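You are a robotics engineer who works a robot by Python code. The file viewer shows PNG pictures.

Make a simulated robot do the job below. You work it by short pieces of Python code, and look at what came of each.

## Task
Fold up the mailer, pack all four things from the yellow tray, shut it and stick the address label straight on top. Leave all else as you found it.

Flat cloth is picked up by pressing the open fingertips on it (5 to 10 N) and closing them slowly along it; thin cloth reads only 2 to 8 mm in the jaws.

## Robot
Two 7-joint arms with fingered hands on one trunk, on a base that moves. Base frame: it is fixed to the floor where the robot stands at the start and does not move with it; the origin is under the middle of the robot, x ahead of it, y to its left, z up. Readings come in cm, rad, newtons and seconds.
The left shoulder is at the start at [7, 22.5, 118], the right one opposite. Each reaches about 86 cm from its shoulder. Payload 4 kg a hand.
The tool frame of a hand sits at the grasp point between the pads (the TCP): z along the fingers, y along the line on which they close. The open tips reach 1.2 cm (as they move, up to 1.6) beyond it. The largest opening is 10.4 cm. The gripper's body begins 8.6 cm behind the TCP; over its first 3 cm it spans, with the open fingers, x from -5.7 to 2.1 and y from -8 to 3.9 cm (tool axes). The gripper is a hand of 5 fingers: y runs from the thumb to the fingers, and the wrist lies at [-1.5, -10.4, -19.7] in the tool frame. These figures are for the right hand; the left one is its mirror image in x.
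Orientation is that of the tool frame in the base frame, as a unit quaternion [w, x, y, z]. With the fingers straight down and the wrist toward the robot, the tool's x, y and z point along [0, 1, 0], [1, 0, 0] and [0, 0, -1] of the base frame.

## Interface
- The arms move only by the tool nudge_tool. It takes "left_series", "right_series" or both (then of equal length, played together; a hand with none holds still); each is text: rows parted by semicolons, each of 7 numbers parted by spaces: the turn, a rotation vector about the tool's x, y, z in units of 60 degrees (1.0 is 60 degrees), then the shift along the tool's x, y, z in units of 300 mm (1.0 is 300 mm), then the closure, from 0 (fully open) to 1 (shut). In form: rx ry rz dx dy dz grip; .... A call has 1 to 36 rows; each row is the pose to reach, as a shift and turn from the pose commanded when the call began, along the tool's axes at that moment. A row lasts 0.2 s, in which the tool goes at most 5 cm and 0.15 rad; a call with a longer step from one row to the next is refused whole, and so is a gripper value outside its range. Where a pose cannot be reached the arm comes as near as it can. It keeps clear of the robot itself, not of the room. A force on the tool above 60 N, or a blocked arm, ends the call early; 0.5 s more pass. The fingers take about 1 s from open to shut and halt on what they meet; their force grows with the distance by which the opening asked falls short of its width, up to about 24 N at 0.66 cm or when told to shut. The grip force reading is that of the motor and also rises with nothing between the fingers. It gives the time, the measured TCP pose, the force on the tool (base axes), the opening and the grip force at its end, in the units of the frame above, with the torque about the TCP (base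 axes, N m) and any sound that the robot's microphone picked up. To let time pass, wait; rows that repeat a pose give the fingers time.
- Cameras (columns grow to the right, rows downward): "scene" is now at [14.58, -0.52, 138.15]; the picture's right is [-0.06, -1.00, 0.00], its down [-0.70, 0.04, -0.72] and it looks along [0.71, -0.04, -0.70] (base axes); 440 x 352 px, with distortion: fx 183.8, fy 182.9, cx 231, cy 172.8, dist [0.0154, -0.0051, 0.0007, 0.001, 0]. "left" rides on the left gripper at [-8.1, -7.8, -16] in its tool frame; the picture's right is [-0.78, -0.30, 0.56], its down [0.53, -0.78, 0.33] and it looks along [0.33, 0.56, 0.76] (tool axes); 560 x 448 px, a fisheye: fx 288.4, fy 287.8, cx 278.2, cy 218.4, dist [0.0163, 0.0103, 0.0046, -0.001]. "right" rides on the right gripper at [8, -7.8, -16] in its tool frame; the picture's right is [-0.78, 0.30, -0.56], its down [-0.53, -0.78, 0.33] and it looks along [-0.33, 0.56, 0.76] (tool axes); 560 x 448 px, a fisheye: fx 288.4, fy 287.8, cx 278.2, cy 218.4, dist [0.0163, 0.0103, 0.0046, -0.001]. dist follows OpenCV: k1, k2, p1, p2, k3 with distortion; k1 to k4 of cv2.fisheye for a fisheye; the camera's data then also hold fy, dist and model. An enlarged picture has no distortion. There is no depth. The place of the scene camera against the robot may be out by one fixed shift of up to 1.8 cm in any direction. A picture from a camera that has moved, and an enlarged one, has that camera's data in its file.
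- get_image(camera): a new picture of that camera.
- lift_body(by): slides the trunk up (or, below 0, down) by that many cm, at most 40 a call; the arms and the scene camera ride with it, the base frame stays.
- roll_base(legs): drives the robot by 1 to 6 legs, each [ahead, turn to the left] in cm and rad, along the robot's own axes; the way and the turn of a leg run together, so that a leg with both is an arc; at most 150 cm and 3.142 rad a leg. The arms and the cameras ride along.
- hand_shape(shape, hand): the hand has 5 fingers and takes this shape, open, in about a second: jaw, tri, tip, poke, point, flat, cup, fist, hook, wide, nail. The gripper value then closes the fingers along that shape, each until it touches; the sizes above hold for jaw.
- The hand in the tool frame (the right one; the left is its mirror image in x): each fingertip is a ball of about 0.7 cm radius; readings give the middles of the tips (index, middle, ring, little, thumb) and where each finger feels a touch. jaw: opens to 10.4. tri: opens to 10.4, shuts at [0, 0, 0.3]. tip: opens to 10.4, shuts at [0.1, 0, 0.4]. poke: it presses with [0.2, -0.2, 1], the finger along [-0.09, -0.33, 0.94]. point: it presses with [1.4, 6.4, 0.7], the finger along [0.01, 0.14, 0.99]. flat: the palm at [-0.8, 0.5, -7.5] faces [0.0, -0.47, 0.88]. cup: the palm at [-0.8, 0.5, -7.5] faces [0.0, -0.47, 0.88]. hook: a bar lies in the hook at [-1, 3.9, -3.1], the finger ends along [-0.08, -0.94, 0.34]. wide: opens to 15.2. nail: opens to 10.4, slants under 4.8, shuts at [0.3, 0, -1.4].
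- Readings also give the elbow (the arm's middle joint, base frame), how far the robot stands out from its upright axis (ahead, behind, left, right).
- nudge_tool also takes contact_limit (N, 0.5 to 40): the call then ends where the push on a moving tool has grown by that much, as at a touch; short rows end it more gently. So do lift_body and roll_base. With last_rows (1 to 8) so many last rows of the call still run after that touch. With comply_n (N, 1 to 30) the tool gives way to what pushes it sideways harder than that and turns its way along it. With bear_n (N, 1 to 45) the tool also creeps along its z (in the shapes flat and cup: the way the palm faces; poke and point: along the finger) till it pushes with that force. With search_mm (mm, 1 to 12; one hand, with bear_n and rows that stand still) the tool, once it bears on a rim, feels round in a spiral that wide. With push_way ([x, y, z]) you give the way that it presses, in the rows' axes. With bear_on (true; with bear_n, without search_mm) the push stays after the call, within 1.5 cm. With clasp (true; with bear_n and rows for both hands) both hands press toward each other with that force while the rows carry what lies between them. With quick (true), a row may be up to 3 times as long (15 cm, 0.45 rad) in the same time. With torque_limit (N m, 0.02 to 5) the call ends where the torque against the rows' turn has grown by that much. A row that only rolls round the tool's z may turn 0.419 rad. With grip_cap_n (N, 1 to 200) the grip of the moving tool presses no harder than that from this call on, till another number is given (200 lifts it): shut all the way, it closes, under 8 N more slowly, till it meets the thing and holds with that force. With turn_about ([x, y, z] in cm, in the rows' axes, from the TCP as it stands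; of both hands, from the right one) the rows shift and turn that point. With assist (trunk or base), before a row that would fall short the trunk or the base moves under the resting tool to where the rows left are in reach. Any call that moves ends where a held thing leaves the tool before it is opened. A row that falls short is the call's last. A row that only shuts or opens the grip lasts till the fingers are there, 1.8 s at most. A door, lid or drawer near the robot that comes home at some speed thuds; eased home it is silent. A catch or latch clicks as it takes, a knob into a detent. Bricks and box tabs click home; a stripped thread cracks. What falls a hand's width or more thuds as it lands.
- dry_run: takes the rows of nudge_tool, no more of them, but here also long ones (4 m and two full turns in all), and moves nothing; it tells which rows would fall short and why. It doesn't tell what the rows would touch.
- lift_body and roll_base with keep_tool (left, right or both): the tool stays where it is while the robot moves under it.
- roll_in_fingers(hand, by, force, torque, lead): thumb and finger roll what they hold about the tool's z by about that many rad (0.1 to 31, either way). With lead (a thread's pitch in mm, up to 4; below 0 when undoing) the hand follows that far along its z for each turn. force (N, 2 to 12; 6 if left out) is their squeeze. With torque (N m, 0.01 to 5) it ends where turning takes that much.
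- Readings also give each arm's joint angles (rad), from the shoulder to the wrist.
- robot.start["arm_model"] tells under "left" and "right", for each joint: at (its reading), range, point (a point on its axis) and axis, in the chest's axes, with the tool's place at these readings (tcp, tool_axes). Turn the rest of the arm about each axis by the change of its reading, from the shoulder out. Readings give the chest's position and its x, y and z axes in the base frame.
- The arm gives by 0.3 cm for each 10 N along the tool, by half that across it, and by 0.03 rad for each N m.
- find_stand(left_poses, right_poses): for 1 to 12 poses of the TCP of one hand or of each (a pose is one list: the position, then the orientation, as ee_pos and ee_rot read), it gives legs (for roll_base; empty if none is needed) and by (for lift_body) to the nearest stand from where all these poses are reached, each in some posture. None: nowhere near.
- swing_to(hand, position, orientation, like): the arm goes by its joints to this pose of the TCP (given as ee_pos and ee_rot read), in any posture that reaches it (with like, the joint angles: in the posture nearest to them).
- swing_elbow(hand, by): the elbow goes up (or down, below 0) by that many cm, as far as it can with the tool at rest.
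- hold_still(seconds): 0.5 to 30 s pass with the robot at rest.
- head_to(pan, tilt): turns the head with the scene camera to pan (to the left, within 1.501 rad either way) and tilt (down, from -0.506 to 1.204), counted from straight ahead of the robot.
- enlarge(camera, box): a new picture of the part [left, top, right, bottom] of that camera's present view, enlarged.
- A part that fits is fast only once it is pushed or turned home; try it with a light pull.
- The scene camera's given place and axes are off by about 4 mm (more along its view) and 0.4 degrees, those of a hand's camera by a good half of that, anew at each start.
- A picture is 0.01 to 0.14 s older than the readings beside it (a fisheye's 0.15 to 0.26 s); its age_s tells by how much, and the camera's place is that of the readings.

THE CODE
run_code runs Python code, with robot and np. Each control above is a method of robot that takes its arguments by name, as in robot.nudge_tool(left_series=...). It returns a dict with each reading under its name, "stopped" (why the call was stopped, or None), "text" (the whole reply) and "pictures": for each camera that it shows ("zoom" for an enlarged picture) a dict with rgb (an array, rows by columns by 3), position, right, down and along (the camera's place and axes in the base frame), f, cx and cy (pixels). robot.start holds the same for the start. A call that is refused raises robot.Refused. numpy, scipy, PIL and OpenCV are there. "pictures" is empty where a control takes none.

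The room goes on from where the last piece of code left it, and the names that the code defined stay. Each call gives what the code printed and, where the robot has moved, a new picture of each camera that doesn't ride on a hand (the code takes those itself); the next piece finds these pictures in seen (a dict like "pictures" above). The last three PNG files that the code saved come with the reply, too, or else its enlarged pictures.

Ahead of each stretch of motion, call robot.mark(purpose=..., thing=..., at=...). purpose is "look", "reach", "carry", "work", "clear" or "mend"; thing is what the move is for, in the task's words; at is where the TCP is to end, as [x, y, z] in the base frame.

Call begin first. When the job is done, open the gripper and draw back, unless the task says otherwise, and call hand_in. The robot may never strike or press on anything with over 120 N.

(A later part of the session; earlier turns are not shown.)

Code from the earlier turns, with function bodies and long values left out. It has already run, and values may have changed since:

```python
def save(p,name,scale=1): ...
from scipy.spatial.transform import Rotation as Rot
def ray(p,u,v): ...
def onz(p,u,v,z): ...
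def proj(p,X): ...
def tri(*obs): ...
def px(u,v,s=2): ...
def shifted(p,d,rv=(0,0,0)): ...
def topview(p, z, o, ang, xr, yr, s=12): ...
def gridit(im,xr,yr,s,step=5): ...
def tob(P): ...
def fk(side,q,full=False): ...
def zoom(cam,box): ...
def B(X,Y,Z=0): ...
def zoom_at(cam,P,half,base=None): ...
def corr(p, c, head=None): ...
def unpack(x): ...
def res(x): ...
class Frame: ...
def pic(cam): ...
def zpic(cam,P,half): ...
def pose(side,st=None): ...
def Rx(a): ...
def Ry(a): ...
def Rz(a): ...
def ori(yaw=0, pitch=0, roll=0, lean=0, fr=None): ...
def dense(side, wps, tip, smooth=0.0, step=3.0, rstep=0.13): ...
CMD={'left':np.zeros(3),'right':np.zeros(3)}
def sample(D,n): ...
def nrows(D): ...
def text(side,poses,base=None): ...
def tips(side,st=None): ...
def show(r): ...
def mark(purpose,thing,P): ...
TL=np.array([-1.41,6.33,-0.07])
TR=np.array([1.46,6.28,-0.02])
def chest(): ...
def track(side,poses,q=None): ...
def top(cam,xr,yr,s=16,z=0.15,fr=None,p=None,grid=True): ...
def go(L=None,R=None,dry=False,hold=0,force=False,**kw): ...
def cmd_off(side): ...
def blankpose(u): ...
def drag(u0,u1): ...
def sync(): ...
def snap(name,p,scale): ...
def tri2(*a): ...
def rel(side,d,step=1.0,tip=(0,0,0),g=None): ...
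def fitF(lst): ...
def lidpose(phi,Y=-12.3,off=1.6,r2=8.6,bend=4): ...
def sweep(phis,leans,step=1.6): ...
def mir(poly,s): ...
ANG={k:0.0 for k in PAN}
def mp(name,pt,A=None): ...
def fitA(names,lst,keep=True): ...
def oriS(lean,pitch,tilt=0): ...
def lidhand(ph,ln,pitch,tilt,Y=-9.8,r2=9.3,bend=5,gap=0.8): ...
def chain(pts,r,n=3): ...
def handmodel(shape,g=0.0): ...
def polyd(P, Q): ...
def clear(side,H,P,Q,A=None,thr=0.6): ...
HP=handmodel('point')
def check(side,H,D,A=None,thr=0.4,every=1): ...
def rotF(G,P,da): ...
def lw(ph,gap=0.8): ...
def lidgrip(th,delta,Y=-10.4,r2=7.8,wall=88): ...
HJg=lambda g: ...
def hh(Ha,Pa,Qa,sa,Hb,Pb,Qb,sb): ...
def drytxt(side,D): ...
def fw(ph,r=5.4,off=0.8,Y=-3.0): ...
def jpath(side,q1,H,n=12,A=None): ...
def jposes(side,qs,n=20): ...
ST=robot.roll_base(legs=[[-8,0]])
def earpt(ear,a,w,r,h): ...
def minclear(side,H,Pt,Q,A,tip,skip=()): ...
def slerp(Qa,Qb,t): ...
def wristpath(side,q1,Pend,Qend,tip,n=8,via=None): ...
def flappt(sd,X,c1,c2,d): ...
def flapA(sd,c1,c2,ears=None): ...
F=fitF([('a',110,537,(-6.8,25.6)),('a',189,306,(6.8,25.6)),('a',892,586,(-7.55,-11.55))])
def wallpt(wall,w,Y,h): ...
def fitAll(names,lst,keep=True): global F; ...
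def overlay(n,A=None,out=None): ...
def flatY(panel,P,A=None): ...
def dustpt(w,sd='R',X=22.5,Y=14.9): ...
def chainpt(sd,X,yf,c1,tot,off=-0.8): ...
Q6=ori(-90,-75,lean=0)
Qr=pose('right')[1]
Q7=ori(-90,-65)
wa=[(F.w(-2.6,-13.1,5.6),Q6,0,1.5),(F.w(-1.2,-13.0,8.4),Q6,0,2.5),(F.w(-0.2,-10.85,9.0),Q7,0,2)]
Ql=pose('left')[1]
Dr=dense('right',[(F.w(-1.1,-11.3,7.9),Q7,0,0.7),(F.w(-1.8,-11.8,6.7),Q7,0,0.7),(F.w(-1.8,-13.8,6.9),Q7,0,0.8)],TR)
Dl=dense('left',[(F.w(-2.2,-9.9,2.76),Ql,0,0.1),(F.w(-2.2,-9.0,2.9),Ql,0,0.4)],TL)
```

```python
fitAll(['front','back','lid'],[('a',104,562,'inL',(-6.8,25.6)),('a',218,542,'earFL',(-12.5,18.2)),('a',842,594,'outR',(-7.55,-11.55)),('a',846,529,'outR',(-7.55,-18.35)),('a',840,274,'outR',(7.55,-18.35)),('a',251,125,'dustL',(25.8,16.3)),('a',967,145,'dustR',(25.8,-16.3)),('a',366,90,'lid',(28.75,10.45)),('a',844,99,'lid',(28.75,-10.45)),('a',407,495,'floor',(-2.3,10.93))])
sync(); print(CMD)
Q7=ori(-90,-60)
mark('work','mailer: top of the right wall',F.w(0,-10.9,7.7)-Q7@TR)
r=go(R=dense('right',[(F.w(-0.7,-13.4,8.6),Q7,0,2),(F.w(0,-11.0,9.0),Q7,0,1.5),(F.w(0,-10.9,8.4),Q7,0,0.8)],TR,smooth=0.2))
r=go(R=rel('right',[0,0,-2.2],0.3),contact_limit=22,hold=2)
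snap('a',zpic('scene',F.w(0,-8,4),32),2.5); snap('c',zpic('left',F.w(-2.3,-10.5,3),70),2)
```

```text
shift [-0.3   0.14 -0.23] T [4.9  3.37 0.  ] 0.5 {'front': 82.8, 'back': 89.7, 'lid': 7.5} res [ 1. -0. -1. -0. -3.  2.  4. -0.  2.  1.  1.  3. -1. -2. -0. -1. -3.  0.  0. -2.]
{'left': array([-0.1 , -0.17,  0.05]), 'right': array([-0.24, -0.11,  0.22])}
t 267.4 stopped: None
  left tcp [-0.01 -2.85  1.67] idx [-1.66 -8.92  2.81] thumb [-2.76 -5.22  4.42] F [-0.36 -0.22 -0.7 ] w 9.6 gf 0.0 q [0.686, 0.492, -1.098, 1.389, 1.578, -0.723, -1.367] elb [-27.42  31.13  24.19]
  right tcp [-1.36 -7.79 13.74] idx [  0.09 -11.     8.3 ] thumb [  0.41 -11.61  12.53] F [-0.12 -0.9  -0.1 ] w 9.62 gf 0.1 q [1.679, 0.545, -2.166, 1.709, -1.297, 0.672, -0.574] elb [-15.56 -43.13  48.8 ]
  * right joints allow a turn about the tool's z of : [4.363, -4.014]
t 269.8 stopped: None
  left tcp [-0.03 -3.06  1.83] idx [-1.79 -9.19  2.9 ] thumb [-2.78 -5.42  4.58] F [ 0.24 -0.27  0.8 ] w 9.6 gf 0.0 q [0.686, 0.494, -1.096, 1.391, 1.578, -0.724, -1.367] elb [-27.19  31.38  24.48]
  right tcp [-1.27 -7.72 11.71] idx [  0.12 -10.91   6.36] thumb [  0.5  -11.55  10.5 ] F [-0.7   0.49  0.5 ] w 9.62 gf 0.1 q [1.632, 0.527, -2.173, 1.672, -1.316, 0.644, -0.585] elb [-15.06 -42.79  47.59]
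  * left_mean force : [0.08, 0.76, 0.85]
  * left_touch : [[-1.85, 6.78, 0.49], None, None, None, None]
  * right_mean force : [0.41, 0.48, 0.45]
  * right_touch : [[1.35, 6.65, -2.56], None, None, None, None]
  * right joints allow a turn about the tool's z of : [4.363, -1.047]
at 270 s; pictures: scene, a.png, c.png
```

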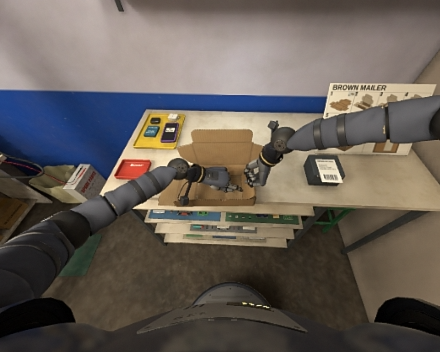

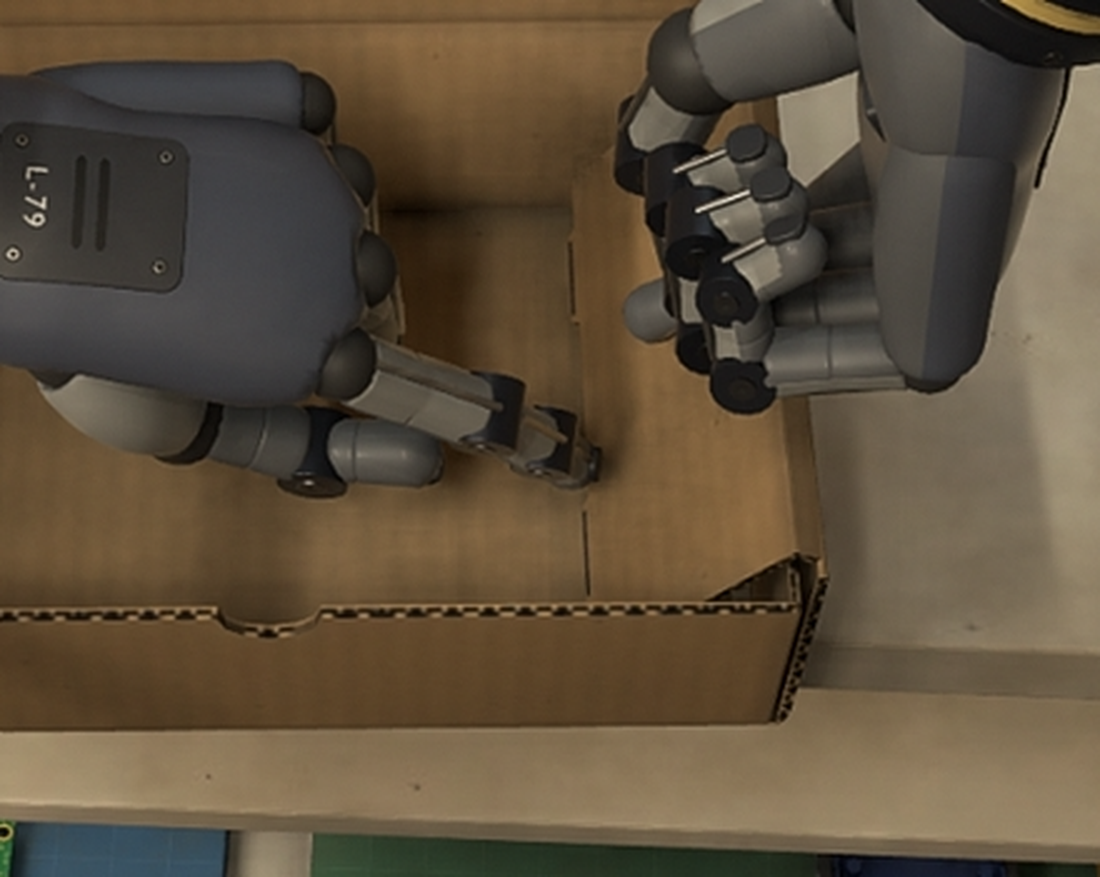

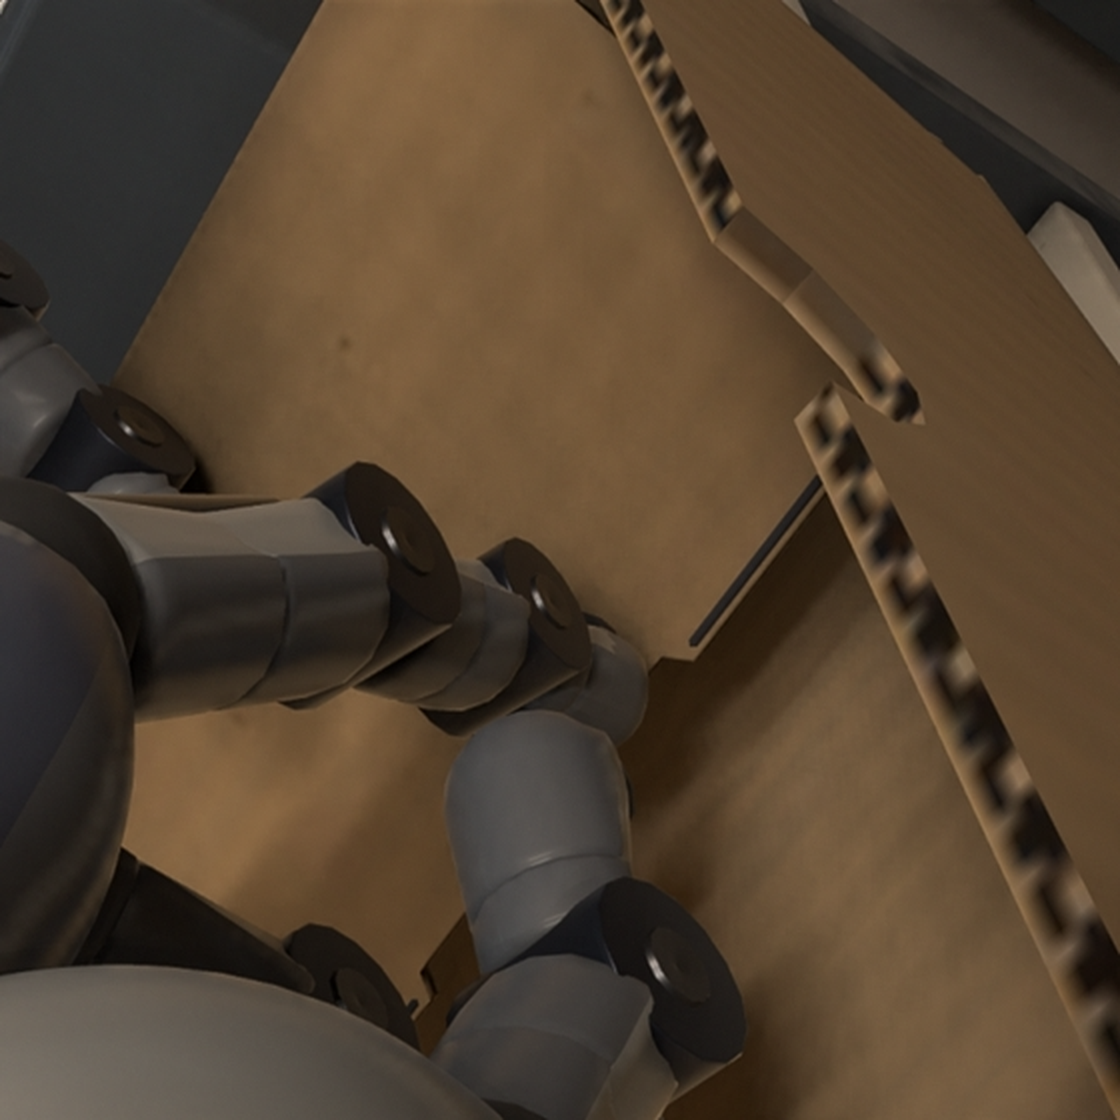

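```python
snap('a',zpic('scene',F.w(0,2,5),66),2.5); snap('b',pic('right'),2); snap('c',pic('left'),2)
print(ST['left_fingertips'][0],ST['right_fingertips'][0])
```

```text
[-1.41, 6.31, 0.0] [1.38, 6.23, -0.07]
at 270 s; pictures: a.png, b.png, c.png
```

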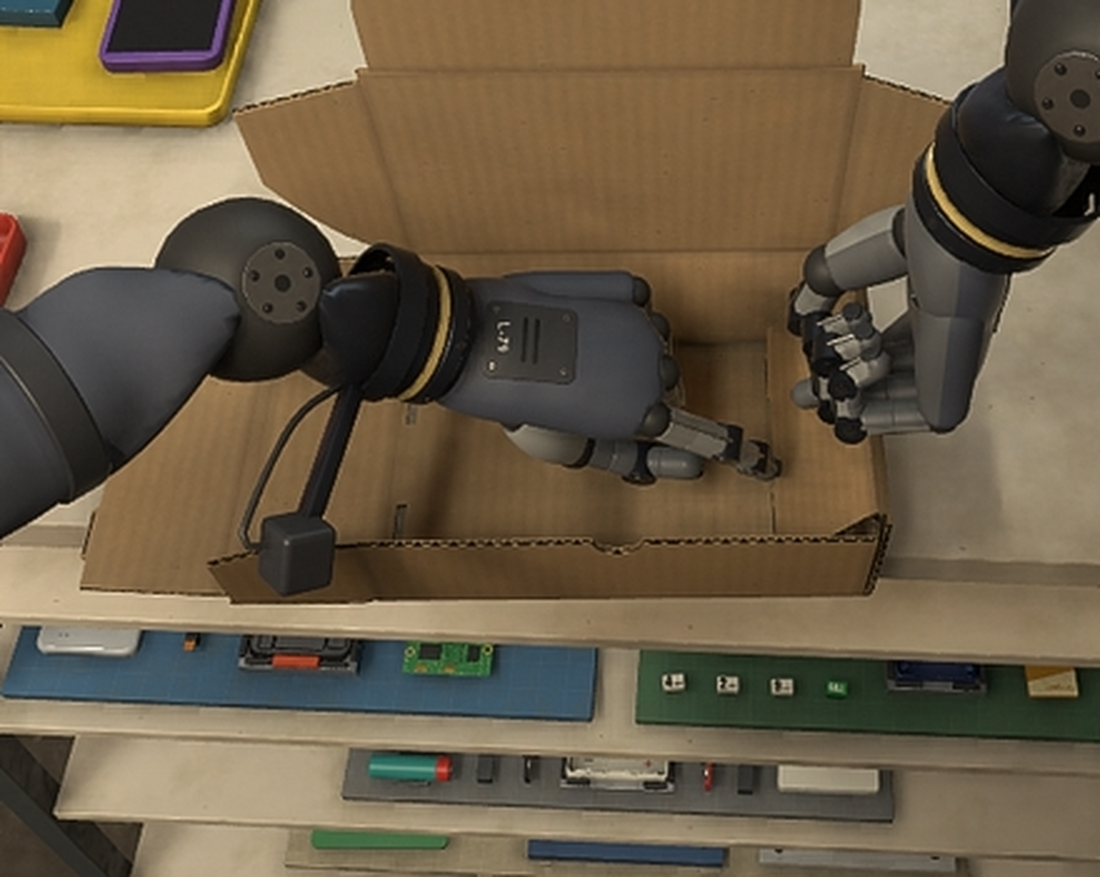

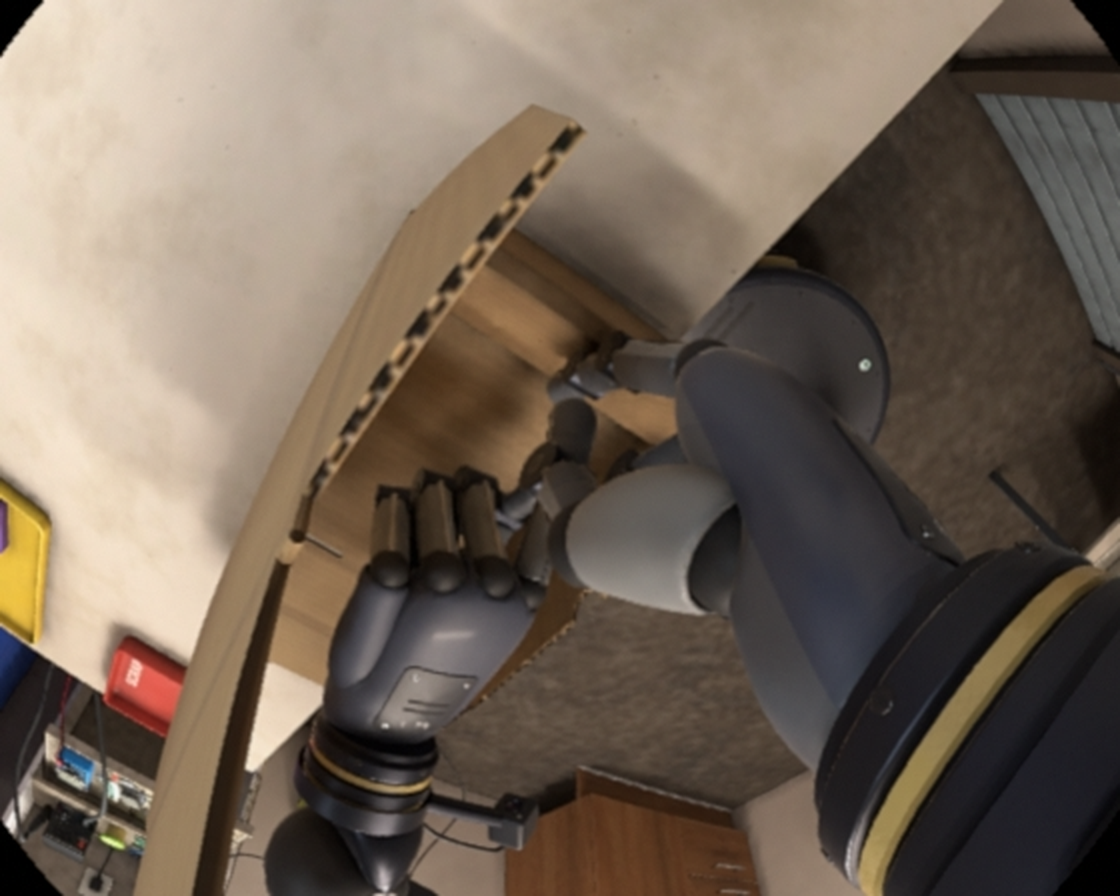

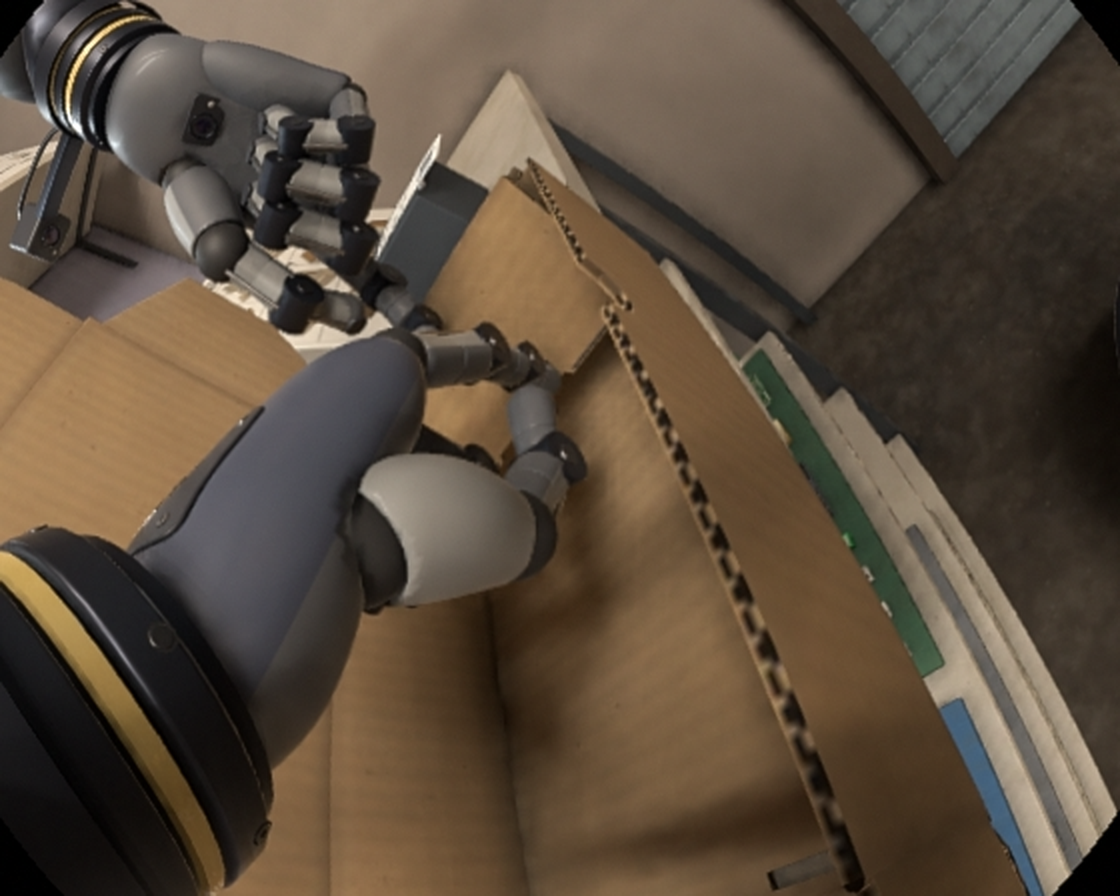

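```python
ANG.update(stripR=65,inR=80,outR=87)
fitAll(['front','back','lid','outR','stripR','inR'],[('a',81,587,'inL',(-6.8,25.6)),('a',208,563,'earFL',(-12.5,18.2)),('a',871,593,'outR',(-7.55,-11.55)),('a',889,526,'outR',(-7.55,-18.35)),('a',233,113,'dustL',(25.8,16.3)),('a',356,70,'lid',(28.75,10.45)),('a',865,65,'lid',(28.75,-10.45)),('a',402,505,'floor',(-2.3,10.93)),('a',410,424,'floor',(2.3,10.93)),('a',767,333,'inR',(6.8,-25.6)),('a',875,514,'inR',(-7.2,-19)),('a',880,535,'front',(-14.25,-11.25)),
('c',501,179,'inR',(-7.2,-19)),('c',530,161,'front',(-14.25,-11.25)),('c',515,169,'outR',(-7.55,-18.35)),('c',574,373,'inR',(-2.55,-25.9)),('c',773,880,'floor',(-2.3,10.93))])
print(tips('left')[0],tips('right')[0],flatY('inR',tips('left')[0]),[mp(k,p).round(2) for k,p in(('inR',(0,-19)),('inR',(0,-25.6)))])
overlay('a');overlay('c')
```

```text
shift [-0.25 -2.19  2.56] T [4.67 1.18 0.  ] 3.06 {'front': 84.2, 'back': 85.8, 'lid': 11.9, 'outR': 88.8, 'stripR': 58.8, 'inR': 88.3} res [-0.  5. -1. -1. -2.  3. -1. -2.  1.  1.  2. -0. -1. -0. -0. -0.  1.  2.  2. -2.  1. -1. -1.  3.  3. -2. -4. -0. -1.  1. -0.  3. -3.  1.]
[-1.86 -6.92  2.9 ] [-0.02 -8.73  6.36] (np.float64(-25.0), np.float64(0.23857982956279775)) [array([  0.  , -11.14,   7.28]), array([ 0.  , -7.44,  1.82])]
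at 270 s; pictures: a.png, c.png
```

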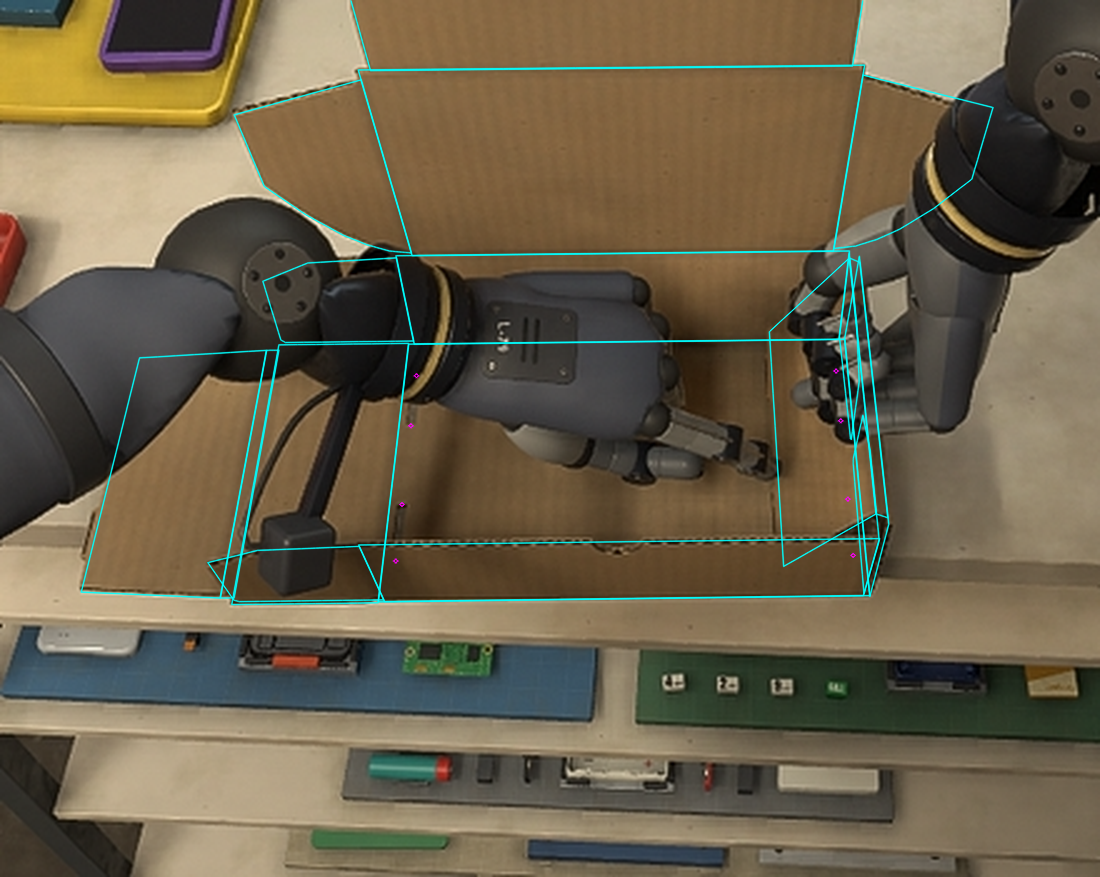

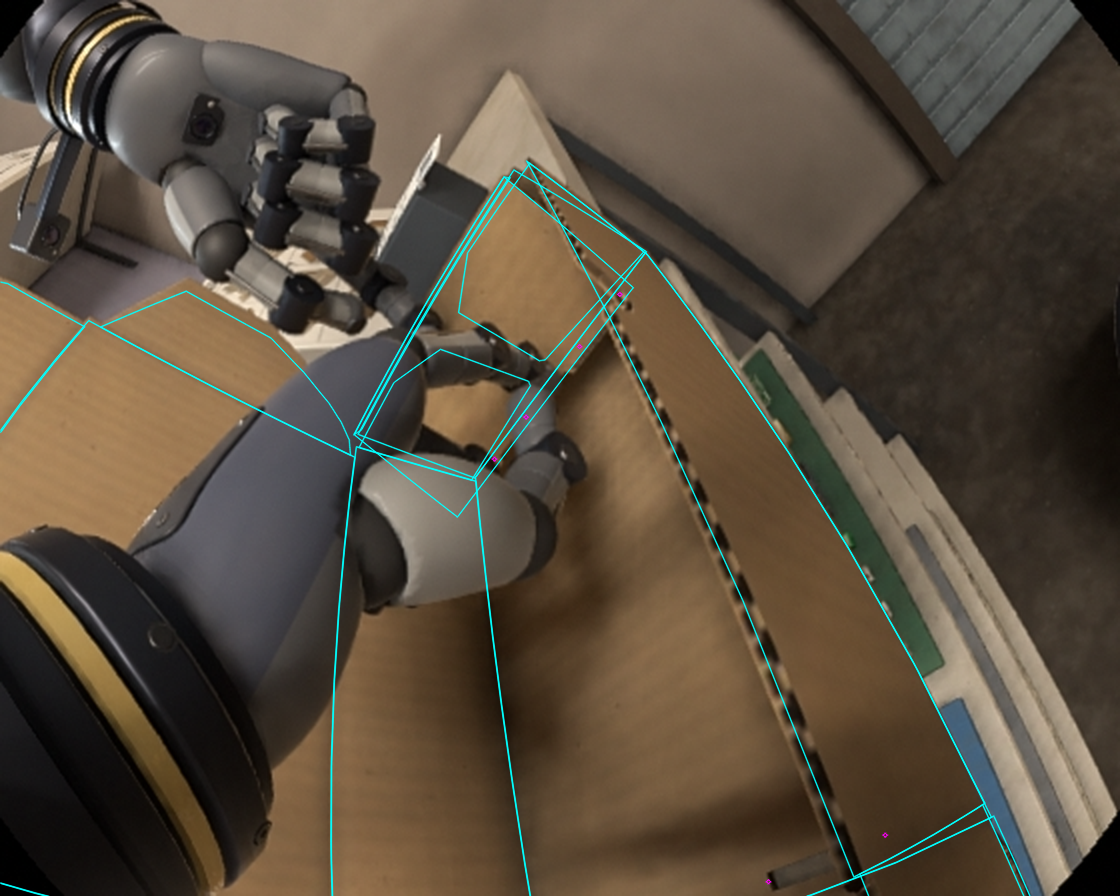

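```python
A=dict(ANG); A.update(outR=90,stripR=78,inR=102)
for pit in(8,14,20):
    for le in(5,10,15):
        Q=ori(-90,pit,lean=le); print(pit,le,[c for c in clear('left',HP,F.w(-1.8,-10.1,0.95)-Q@TL,Q,A,1.6) if c[0]!='idx'])
sync(); print(CMD)
Q=pose('left')[1]; print(np.degrees(Rot.from_matrix(Q@ori(-90,14,lean=17).T).as_rotvec())@F.R)
```

```text
8 5 [('thumb', 'floor', 1.0), ('thumb', 'table', 1.2)]
8 10 [('thumb', 'floor', 0.9), ('thumb', 'table', 1.2)]
8 15 [('thumb', 'floor', 0.9), ('thumb', 'table', 1.1)]
14 5 [('thumb', 'floor', 0.4), ('thumb', 'table', 0.6)]
14 10 [('thumb', 'floor', 0.4), ('thumb', 'table', 0.6)]
14 15 [('thumb', 'floor', 0.3), ('thumb', 'table', 0.6)]
20 5 [('mid', 'floor', 1.0), ('mid', 'table', 1.3), ('thumb', 'floor', -0.1), ('thumb', 'table', 0.1)]
20 10 [('mid', 'floor', 1.2), ('mid', 'table', 1.5), ('thumb', 'floor', -0.2), ('thumb', 'table', 0.0)]
20 15 [('mid', 'floor', 1.4), ('thumb', 'floor', -0.2), ('thumb', 'table', -0.0)]
{'left': array([0., 0., 0.]), 'right': array([-0.16, -0.07, -0.11])}
[-0.21 -0.01 -2.26]
at 270 s; pictures: scene
```

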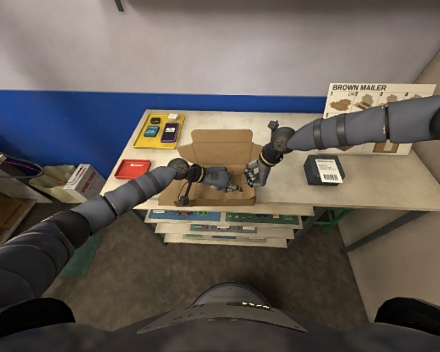

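```python
QL=ori(-90,16,lean=13)
mark('mend','mailer: right inner wall',F.w(-1.9,-7.75,4.3)-QL@TL)
r=go(L=dense('left',[(F.w(-1.9,-7.75,4.3),QL,0,0.8)],TL))
Q6=ori(-90,-75)
wa=[(F.w(0.1,-8.6,7.6),Q7,0,1.5),(F.w(-0.3,-10.5,9.3),Q7,0,2.5),(F.w(-1.3,-14.0,8.6),Q6,0,3),(F.w(-1.9,-14.6,3.4),Q6,0,3)]
mark('mend','mailer: right outer wall',F.w(-1.9,-12.5,2.8)-Q6@TR)
r=go(R=dense('right',wa,TR,smooth=0.25),hold=1)
snap('a',zpic('scene',F.w(0,2,5),66),2.5); snap('c',pic('left'),2); overlay('a'); overlay('c')
```

```text
t 270.6 stopped: None
  left tcp [-0.25 -1.49  2.82] idx [-1.95 -7.43  4.04] thumb [-2.83 -3.74  5.83] F [-0.65 -0.43 -0.3 ] w 0.03 gf 0.1 q [0.7, 0.485, -1.089, 1.398, 1.599, -0.75, -1.286] elb [-25.29  34.46  24.65]
  right tcp [-1.26 -5.5  11.71] idx [-0.03 -8.66  6.22] thumb [ 0.34 -9.4  10.5 ] F [-0.71 -0.62  0.2 ] w 9.62 gf 0.1 q [1.632, 0.527, -2.173, 1.672, -1.316, 0.644, -0.586] elb [-16.62 -39.69  47.2 ]
  * left_touch : [[-1.98, 6.9, 0.64], None, None, None, None]
  * left joints allow a turn about the tool's z of : [2.618, -1.745]
t 272.7 stopped: None
  left tcp [-0.38 -1.57  2.86] idx [-2.14 -7.59  4.16] thumb [-2.97 -3.82  5.87] F [-0.46  0.55  0.3 ] w 0.03 gf 0.1 q [0.698, 0.485, -1.089, 1.395, 1.599, -0.749, -1.29] elb [-25.29  34.46  24.65]
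  right tcp [ -2.47 -13.02  10.65] idx [ -1.33 -13.38   7.61] thumb [ -0.63 -16.09   8.61] F [ 3.82 -2.6  30.7 ] w 9.62 gf 0.0 q [1.356, 0.859, -1.941, 1.635, -1.037, 0.628, -1.243] elb [-23.51 -48.26  41.17]
  * left_touch : [[-1.89, 6.84, 0.48], None, None, None, None]
  * right_touch : [[0.63, 3.43, 1.1], None, None, None, None]
  * right joints allow a turn about the tool's z of : [1.92, -3.491]
at 273 s; pictures: scene, a.png, c.png
```

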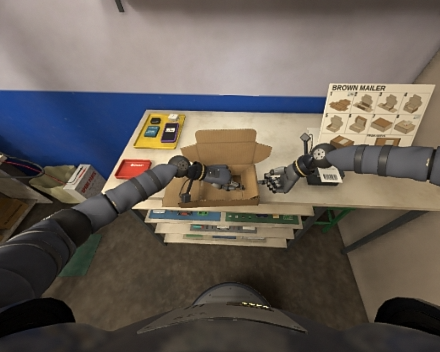

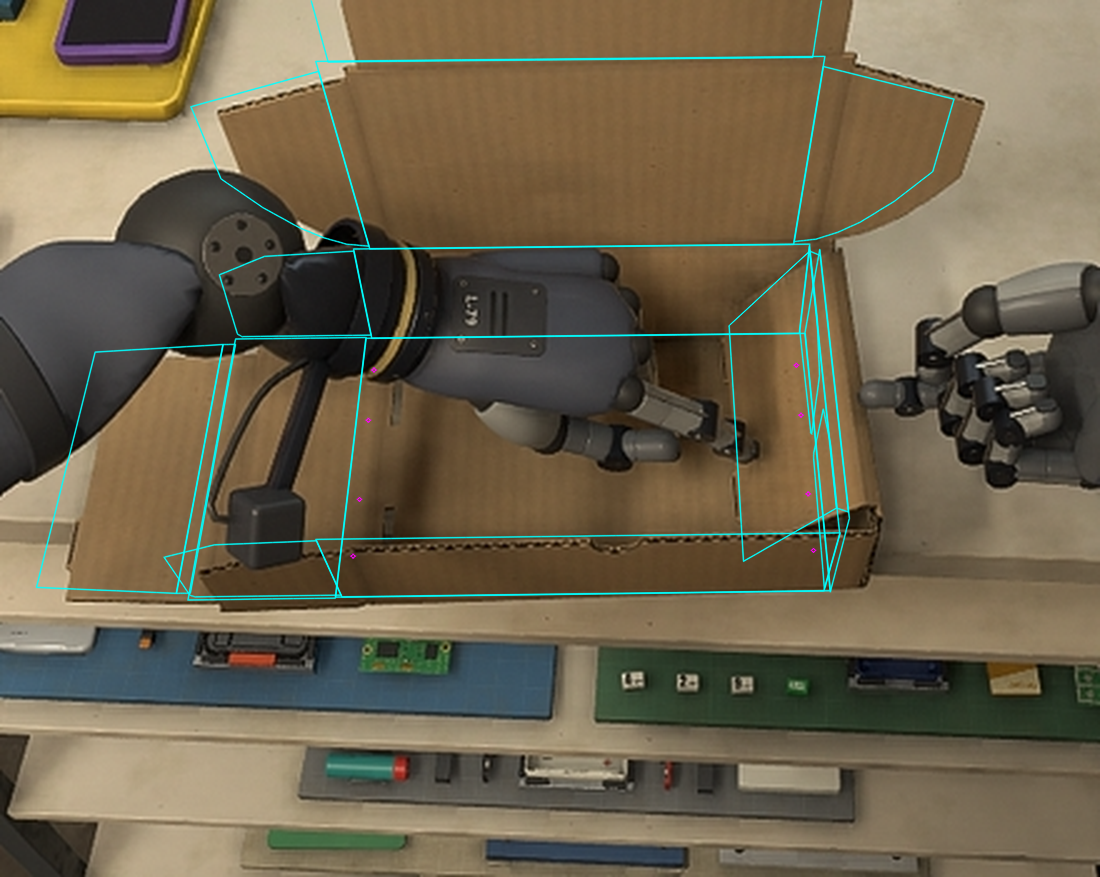

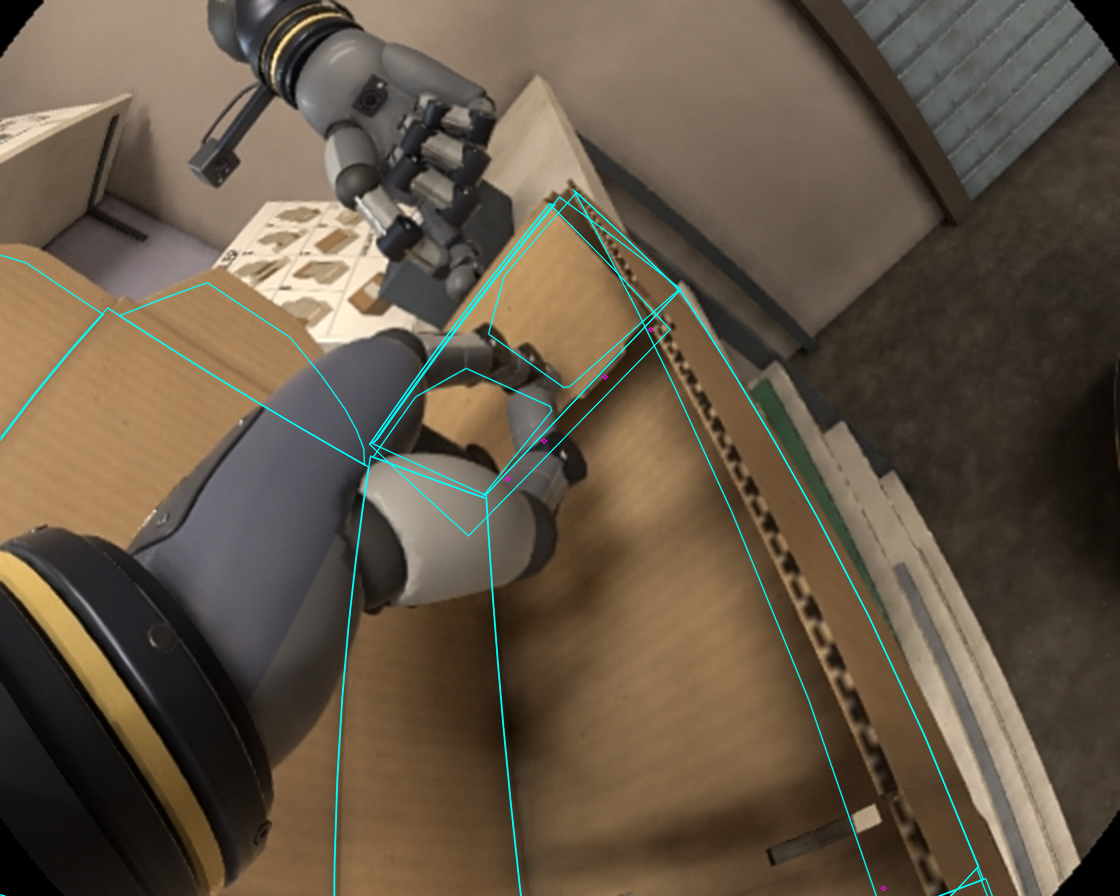

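```python
ANG.update(stripR=55,inR=78)
fitAll(['front','back','lid','outR','stripR','inR'],[('a',66,600,'inL',(-6.8,25.6)),('a',198,573,'earFL',(-12.5,18.2)),('a',864,586,'outR',(-7.55,-11.55)),('a',881,517,'outR',(-7.55,-18.35)),('a',218,112,'dustL',(25.8,16.3)),('a',985,102,'dustR',(25.8,-16.3)),('a',343,68,'lid',(28.75,10.45)),('a',854,54,'lid',(28.75,-10.45)),('a',391,506,'floor',(-2.3,10.93)),('a',395,424,'floor',(2.3,10.93)),('a',724,309,'inR',(6.8,-25.6)),('a',865,505,'inR',(-7.2,-19)),('a',872,529,'front',(-14.25,-11.25)),('a',845,251,'outR',(7.55,-18.35)),
('c',546,198,'inR',(-7.2,-19)),('c',571,182,'front',(-14.25,-11.25)),('c',583,399,'inR',(-2.55,-25.9)),('c',625,353,'inR',(-5.1,-25.9)),('c',770,857,'floor',(-2.3,10.93)),('c',879,812,'floor',(-5.4,10.93))])
print(tips('left')[0],tips('right')[0],flatY('inR',tips('left')[0]),[mp(k,p).round(2) for k,p in(('outR',(0,-18.35)),('inR',(0,-19)),('inR',(0,-25.6)))])
sync(); print(CMD, F.b(pose('right')[0]+CMD['right']+pose('right')[1]@TR))
```

```text
shift [-0.17 -1.45  1.34] T [ 4.57 -0.28  0.  ] 4.4 {'front': 83.7, 'back': 91.1, 'lid': 4.5, 'outR': 90.4, 'stripR': 71.3, 'inR': 58.3} res [ 1.  1.  1. -3.  0.  3.  1. -1.  0.  5. -1. -5.  3. -0.  3.  0. -1.  1.  0.  3. -0.  4.  2.  2.  6.  3. -4. -3.  1. -1. -4. -3. -2.  0. -0. -1. -2.
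  5. -0.  4.]
[-2.11 -6.09  4.16] [ -1.44 -11.9    7.61] (np.float64(-24.6), np.float64(0.012702647404714301)) [array([  0.  , -11.51,   6.93]), array([  0.  , -10.89,   7.13]), array([ 0.  , -5.83,  2.9 ])]
{'left': array([ 0.17, -0.03, -0.11]), 'right': array([-0.84, -0.13, -1.12])} [ -1.8  -12.99   3.5 ]
at 273 s; pictures: scene
```

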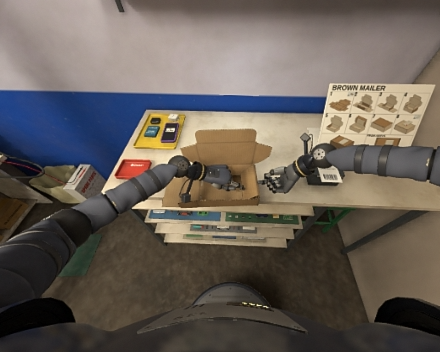

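```python
QL=ori(-90,14,lean=13)
wl=[]
for tot,yf in((140,-24.6),(150,-24.7),(160,-24.8),(170,-24.9)):
    Pe,Ae=chainpt('R',-1.7,yf,90,tot); wl.append((F.w(Pe),QL,0,0.8)); print(Pe.round(2))
wl.append((F.w(-1.7,-10.1,1.15),QL,0,0.4)); wl.append((F.w(-1.7,-11.3,1.15),QL,0,0.3))
mark('work','mailer: right inner wall',F.w(-1.7,-10.1,1.15)-QL@TL)
r=go(L=dense('left',wl,TL),contact_limit=13)
ANG.update(stripR=78,inR=100)
snap('a',zpic('scene',F.w(0,-6,4),40),2.5); snap('c',zpic('left',F.w(-2.3,-10.5,3),70),2); overlay('a')
```

```text
[-1.7  -6.69  3.22]
[-1.7  -7.36  2.39]
[-1.7  -8.16  1.75]
[-1.7  -9.09  1.26]
t 275.7 stopped: stopped in row 10 (left hand): the force on the tool changed by as much as was asked; the commanded pose now lies on the row's line, as far along as the tool got
  left tcp [-0.2  -3.18 -0.15] idx [-1.73 -8.8   0.74] thumb [-2.78 -5.54  2.76] F [ 0.6   7.69 -1.  ] w 9.58 gf 0.1 q [0.688, 0.377, -1.129, 1.292, 1.499, -0.686, -1.243] elb [-23.64  33.32  23.3 ]
  right tcp [ -2.29 -11.7   11.89] idx [ -1.42 -12.18   7.89] thumb [ -0.64 -15.08   9.76] F [-4.47 -2.76 26.5 ] w 9.62 gf 0.1 q [1.377, 0.867, -1.95, 1.646, -1.035, 0.616, -1.241] elb [-24.95 -46.11  42.11]
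  * left_touch : [[-1.16, 6.23, 0.44], None, None, None, None]
  * right_touch : [[0.32, 4.55, 1.22], None, None, None, None]
  * left joints allow a turn about the tool's z of : [2.443, -1.396]
  * stopped in row 10 (left hand) : the force on the tool changed by as much as was asked; the commanded pose now lies on the row's line, as far along as the tool got
at 276 s; pictures: scene, c.png, a.png
```

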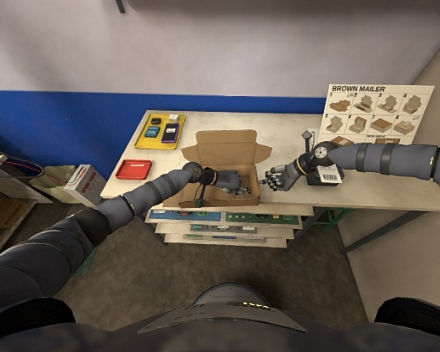

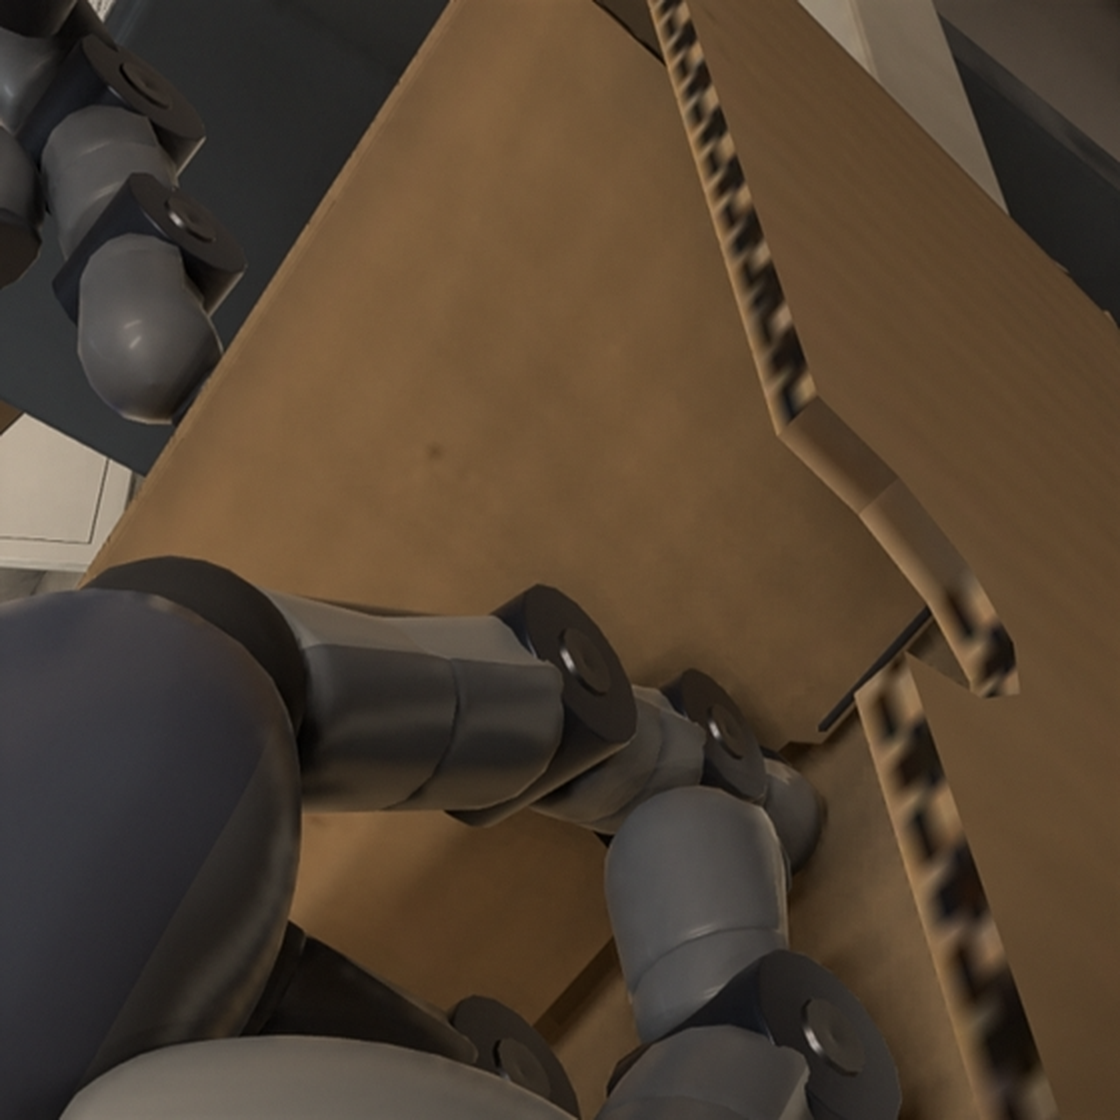

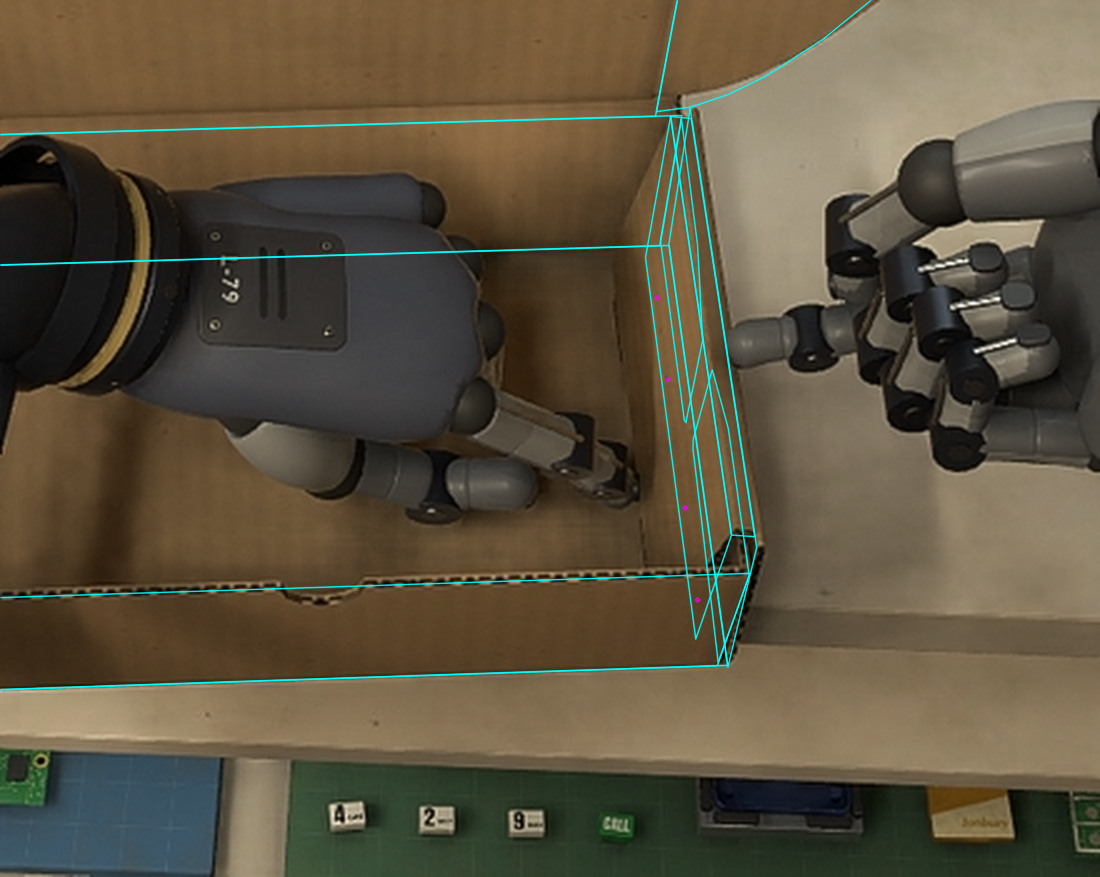

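```python
sync(); print(CMD)
Ql=pose('left')[1]
r=go(L=dense('left',[(F.w(-1.73,-8.95,0.1),Ql,0,0.4)],TL),hold=1)
sync(); print(CMD)
mark('mend','mailer: right outer wall',F.w(-1.7,-12.6,2.6)-Q6@TR)
wa=[(F.w(-1.5,-13.0,7.4),Q6,0,1.5),(F.w(-1.5,-14.0,7.4),Q6,0,1.0),(F.w(-1.7,-13.8,2.8),Q6,0,2.5)]
r=go(R=dense('right',wa,TR),hold=1)
snap('a',zpic('scene',F.w(0,-6,4),40),2.5); snap('c',zpic('left',F.w(-2.3,-10.5,3),70),2); overlay('a')
```

```text
{'left': array([ 0.36, -0.31,  0.07]), 'right': array([-0.08, -0.04, -1.2 ])}
t 277.4 stopped: None
  left tcp [-0.07 -2.77 -0.79] idx [-1.95 -9.26  0.83] thumb [-2.66 -5.09  2.16] F [-1.13  3.31  4.9 ] w 0.0 gf 0.1 q [0.672, 0.377, -1.114, 1.269, 1.536, -0.688, -1.304] elb [-23.98  32.96  23.13]
  right tcp [ -2.4  -11.75  10.65] idx [ -0.55 -14.32   3.62] thumb [ -0.75 -15.28   8.33] F [ 1.61 -3.47 -1.4 ] w 0.01 gf 0.1 q [1.365, 0.857, -1.96, 1.632, -1.04, 0.614, -1.239] elb [-24.51 -45.9   41.63]
  * left_touch : [[-1.51, 6.93, -0.41], None, None, None, None]
  * right_touch : [[1.68, 7.18, 0.01], None, None, None, None]
  * left joints allow a turn about the tool's z of : [2.443, -1.396]
{'left': array([ 0.09, -0.04, -0.35]), 'right': array([0., 0., 0.])}
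t 279.4 stopped: None
  left tcp [-0.11 -2.87 -0.38] idx [-1.72 -8.81  0.76] thumb [-2.69 -5.15  2.6 ] F [-0.71  4.96  9.2 ] w 9.63 gf 0.1 q [0.668, 0.38, -1.103, 1.272, 1.555, -0.691, -1.319] elb [-23.91  33.06  23.34]
  right tcp [ -3.05 -12.45   8.72] idx [ -1.95 -13.62   3.33] thumb [ -1.46 -15.97   6.33] F [ 1.29 -6.73  3.3 ] w 9.62 gf 0.1 q [1.314, 0.848, -1.936, 1.585, -1.019, 0.654, -1.281] elb [-24.47 -45.78  40.33]
  * left_touch : [[-1.38, 6.18, 0.31], None, None, None, None]
  * right_touch : [[1.21, 5.43, 0.64], None, None, None, None]
  * right joints allow a turn about the tool's z of : [1.745, -1.047]
at 280 s; pictures: scene, c.png, a.png
```

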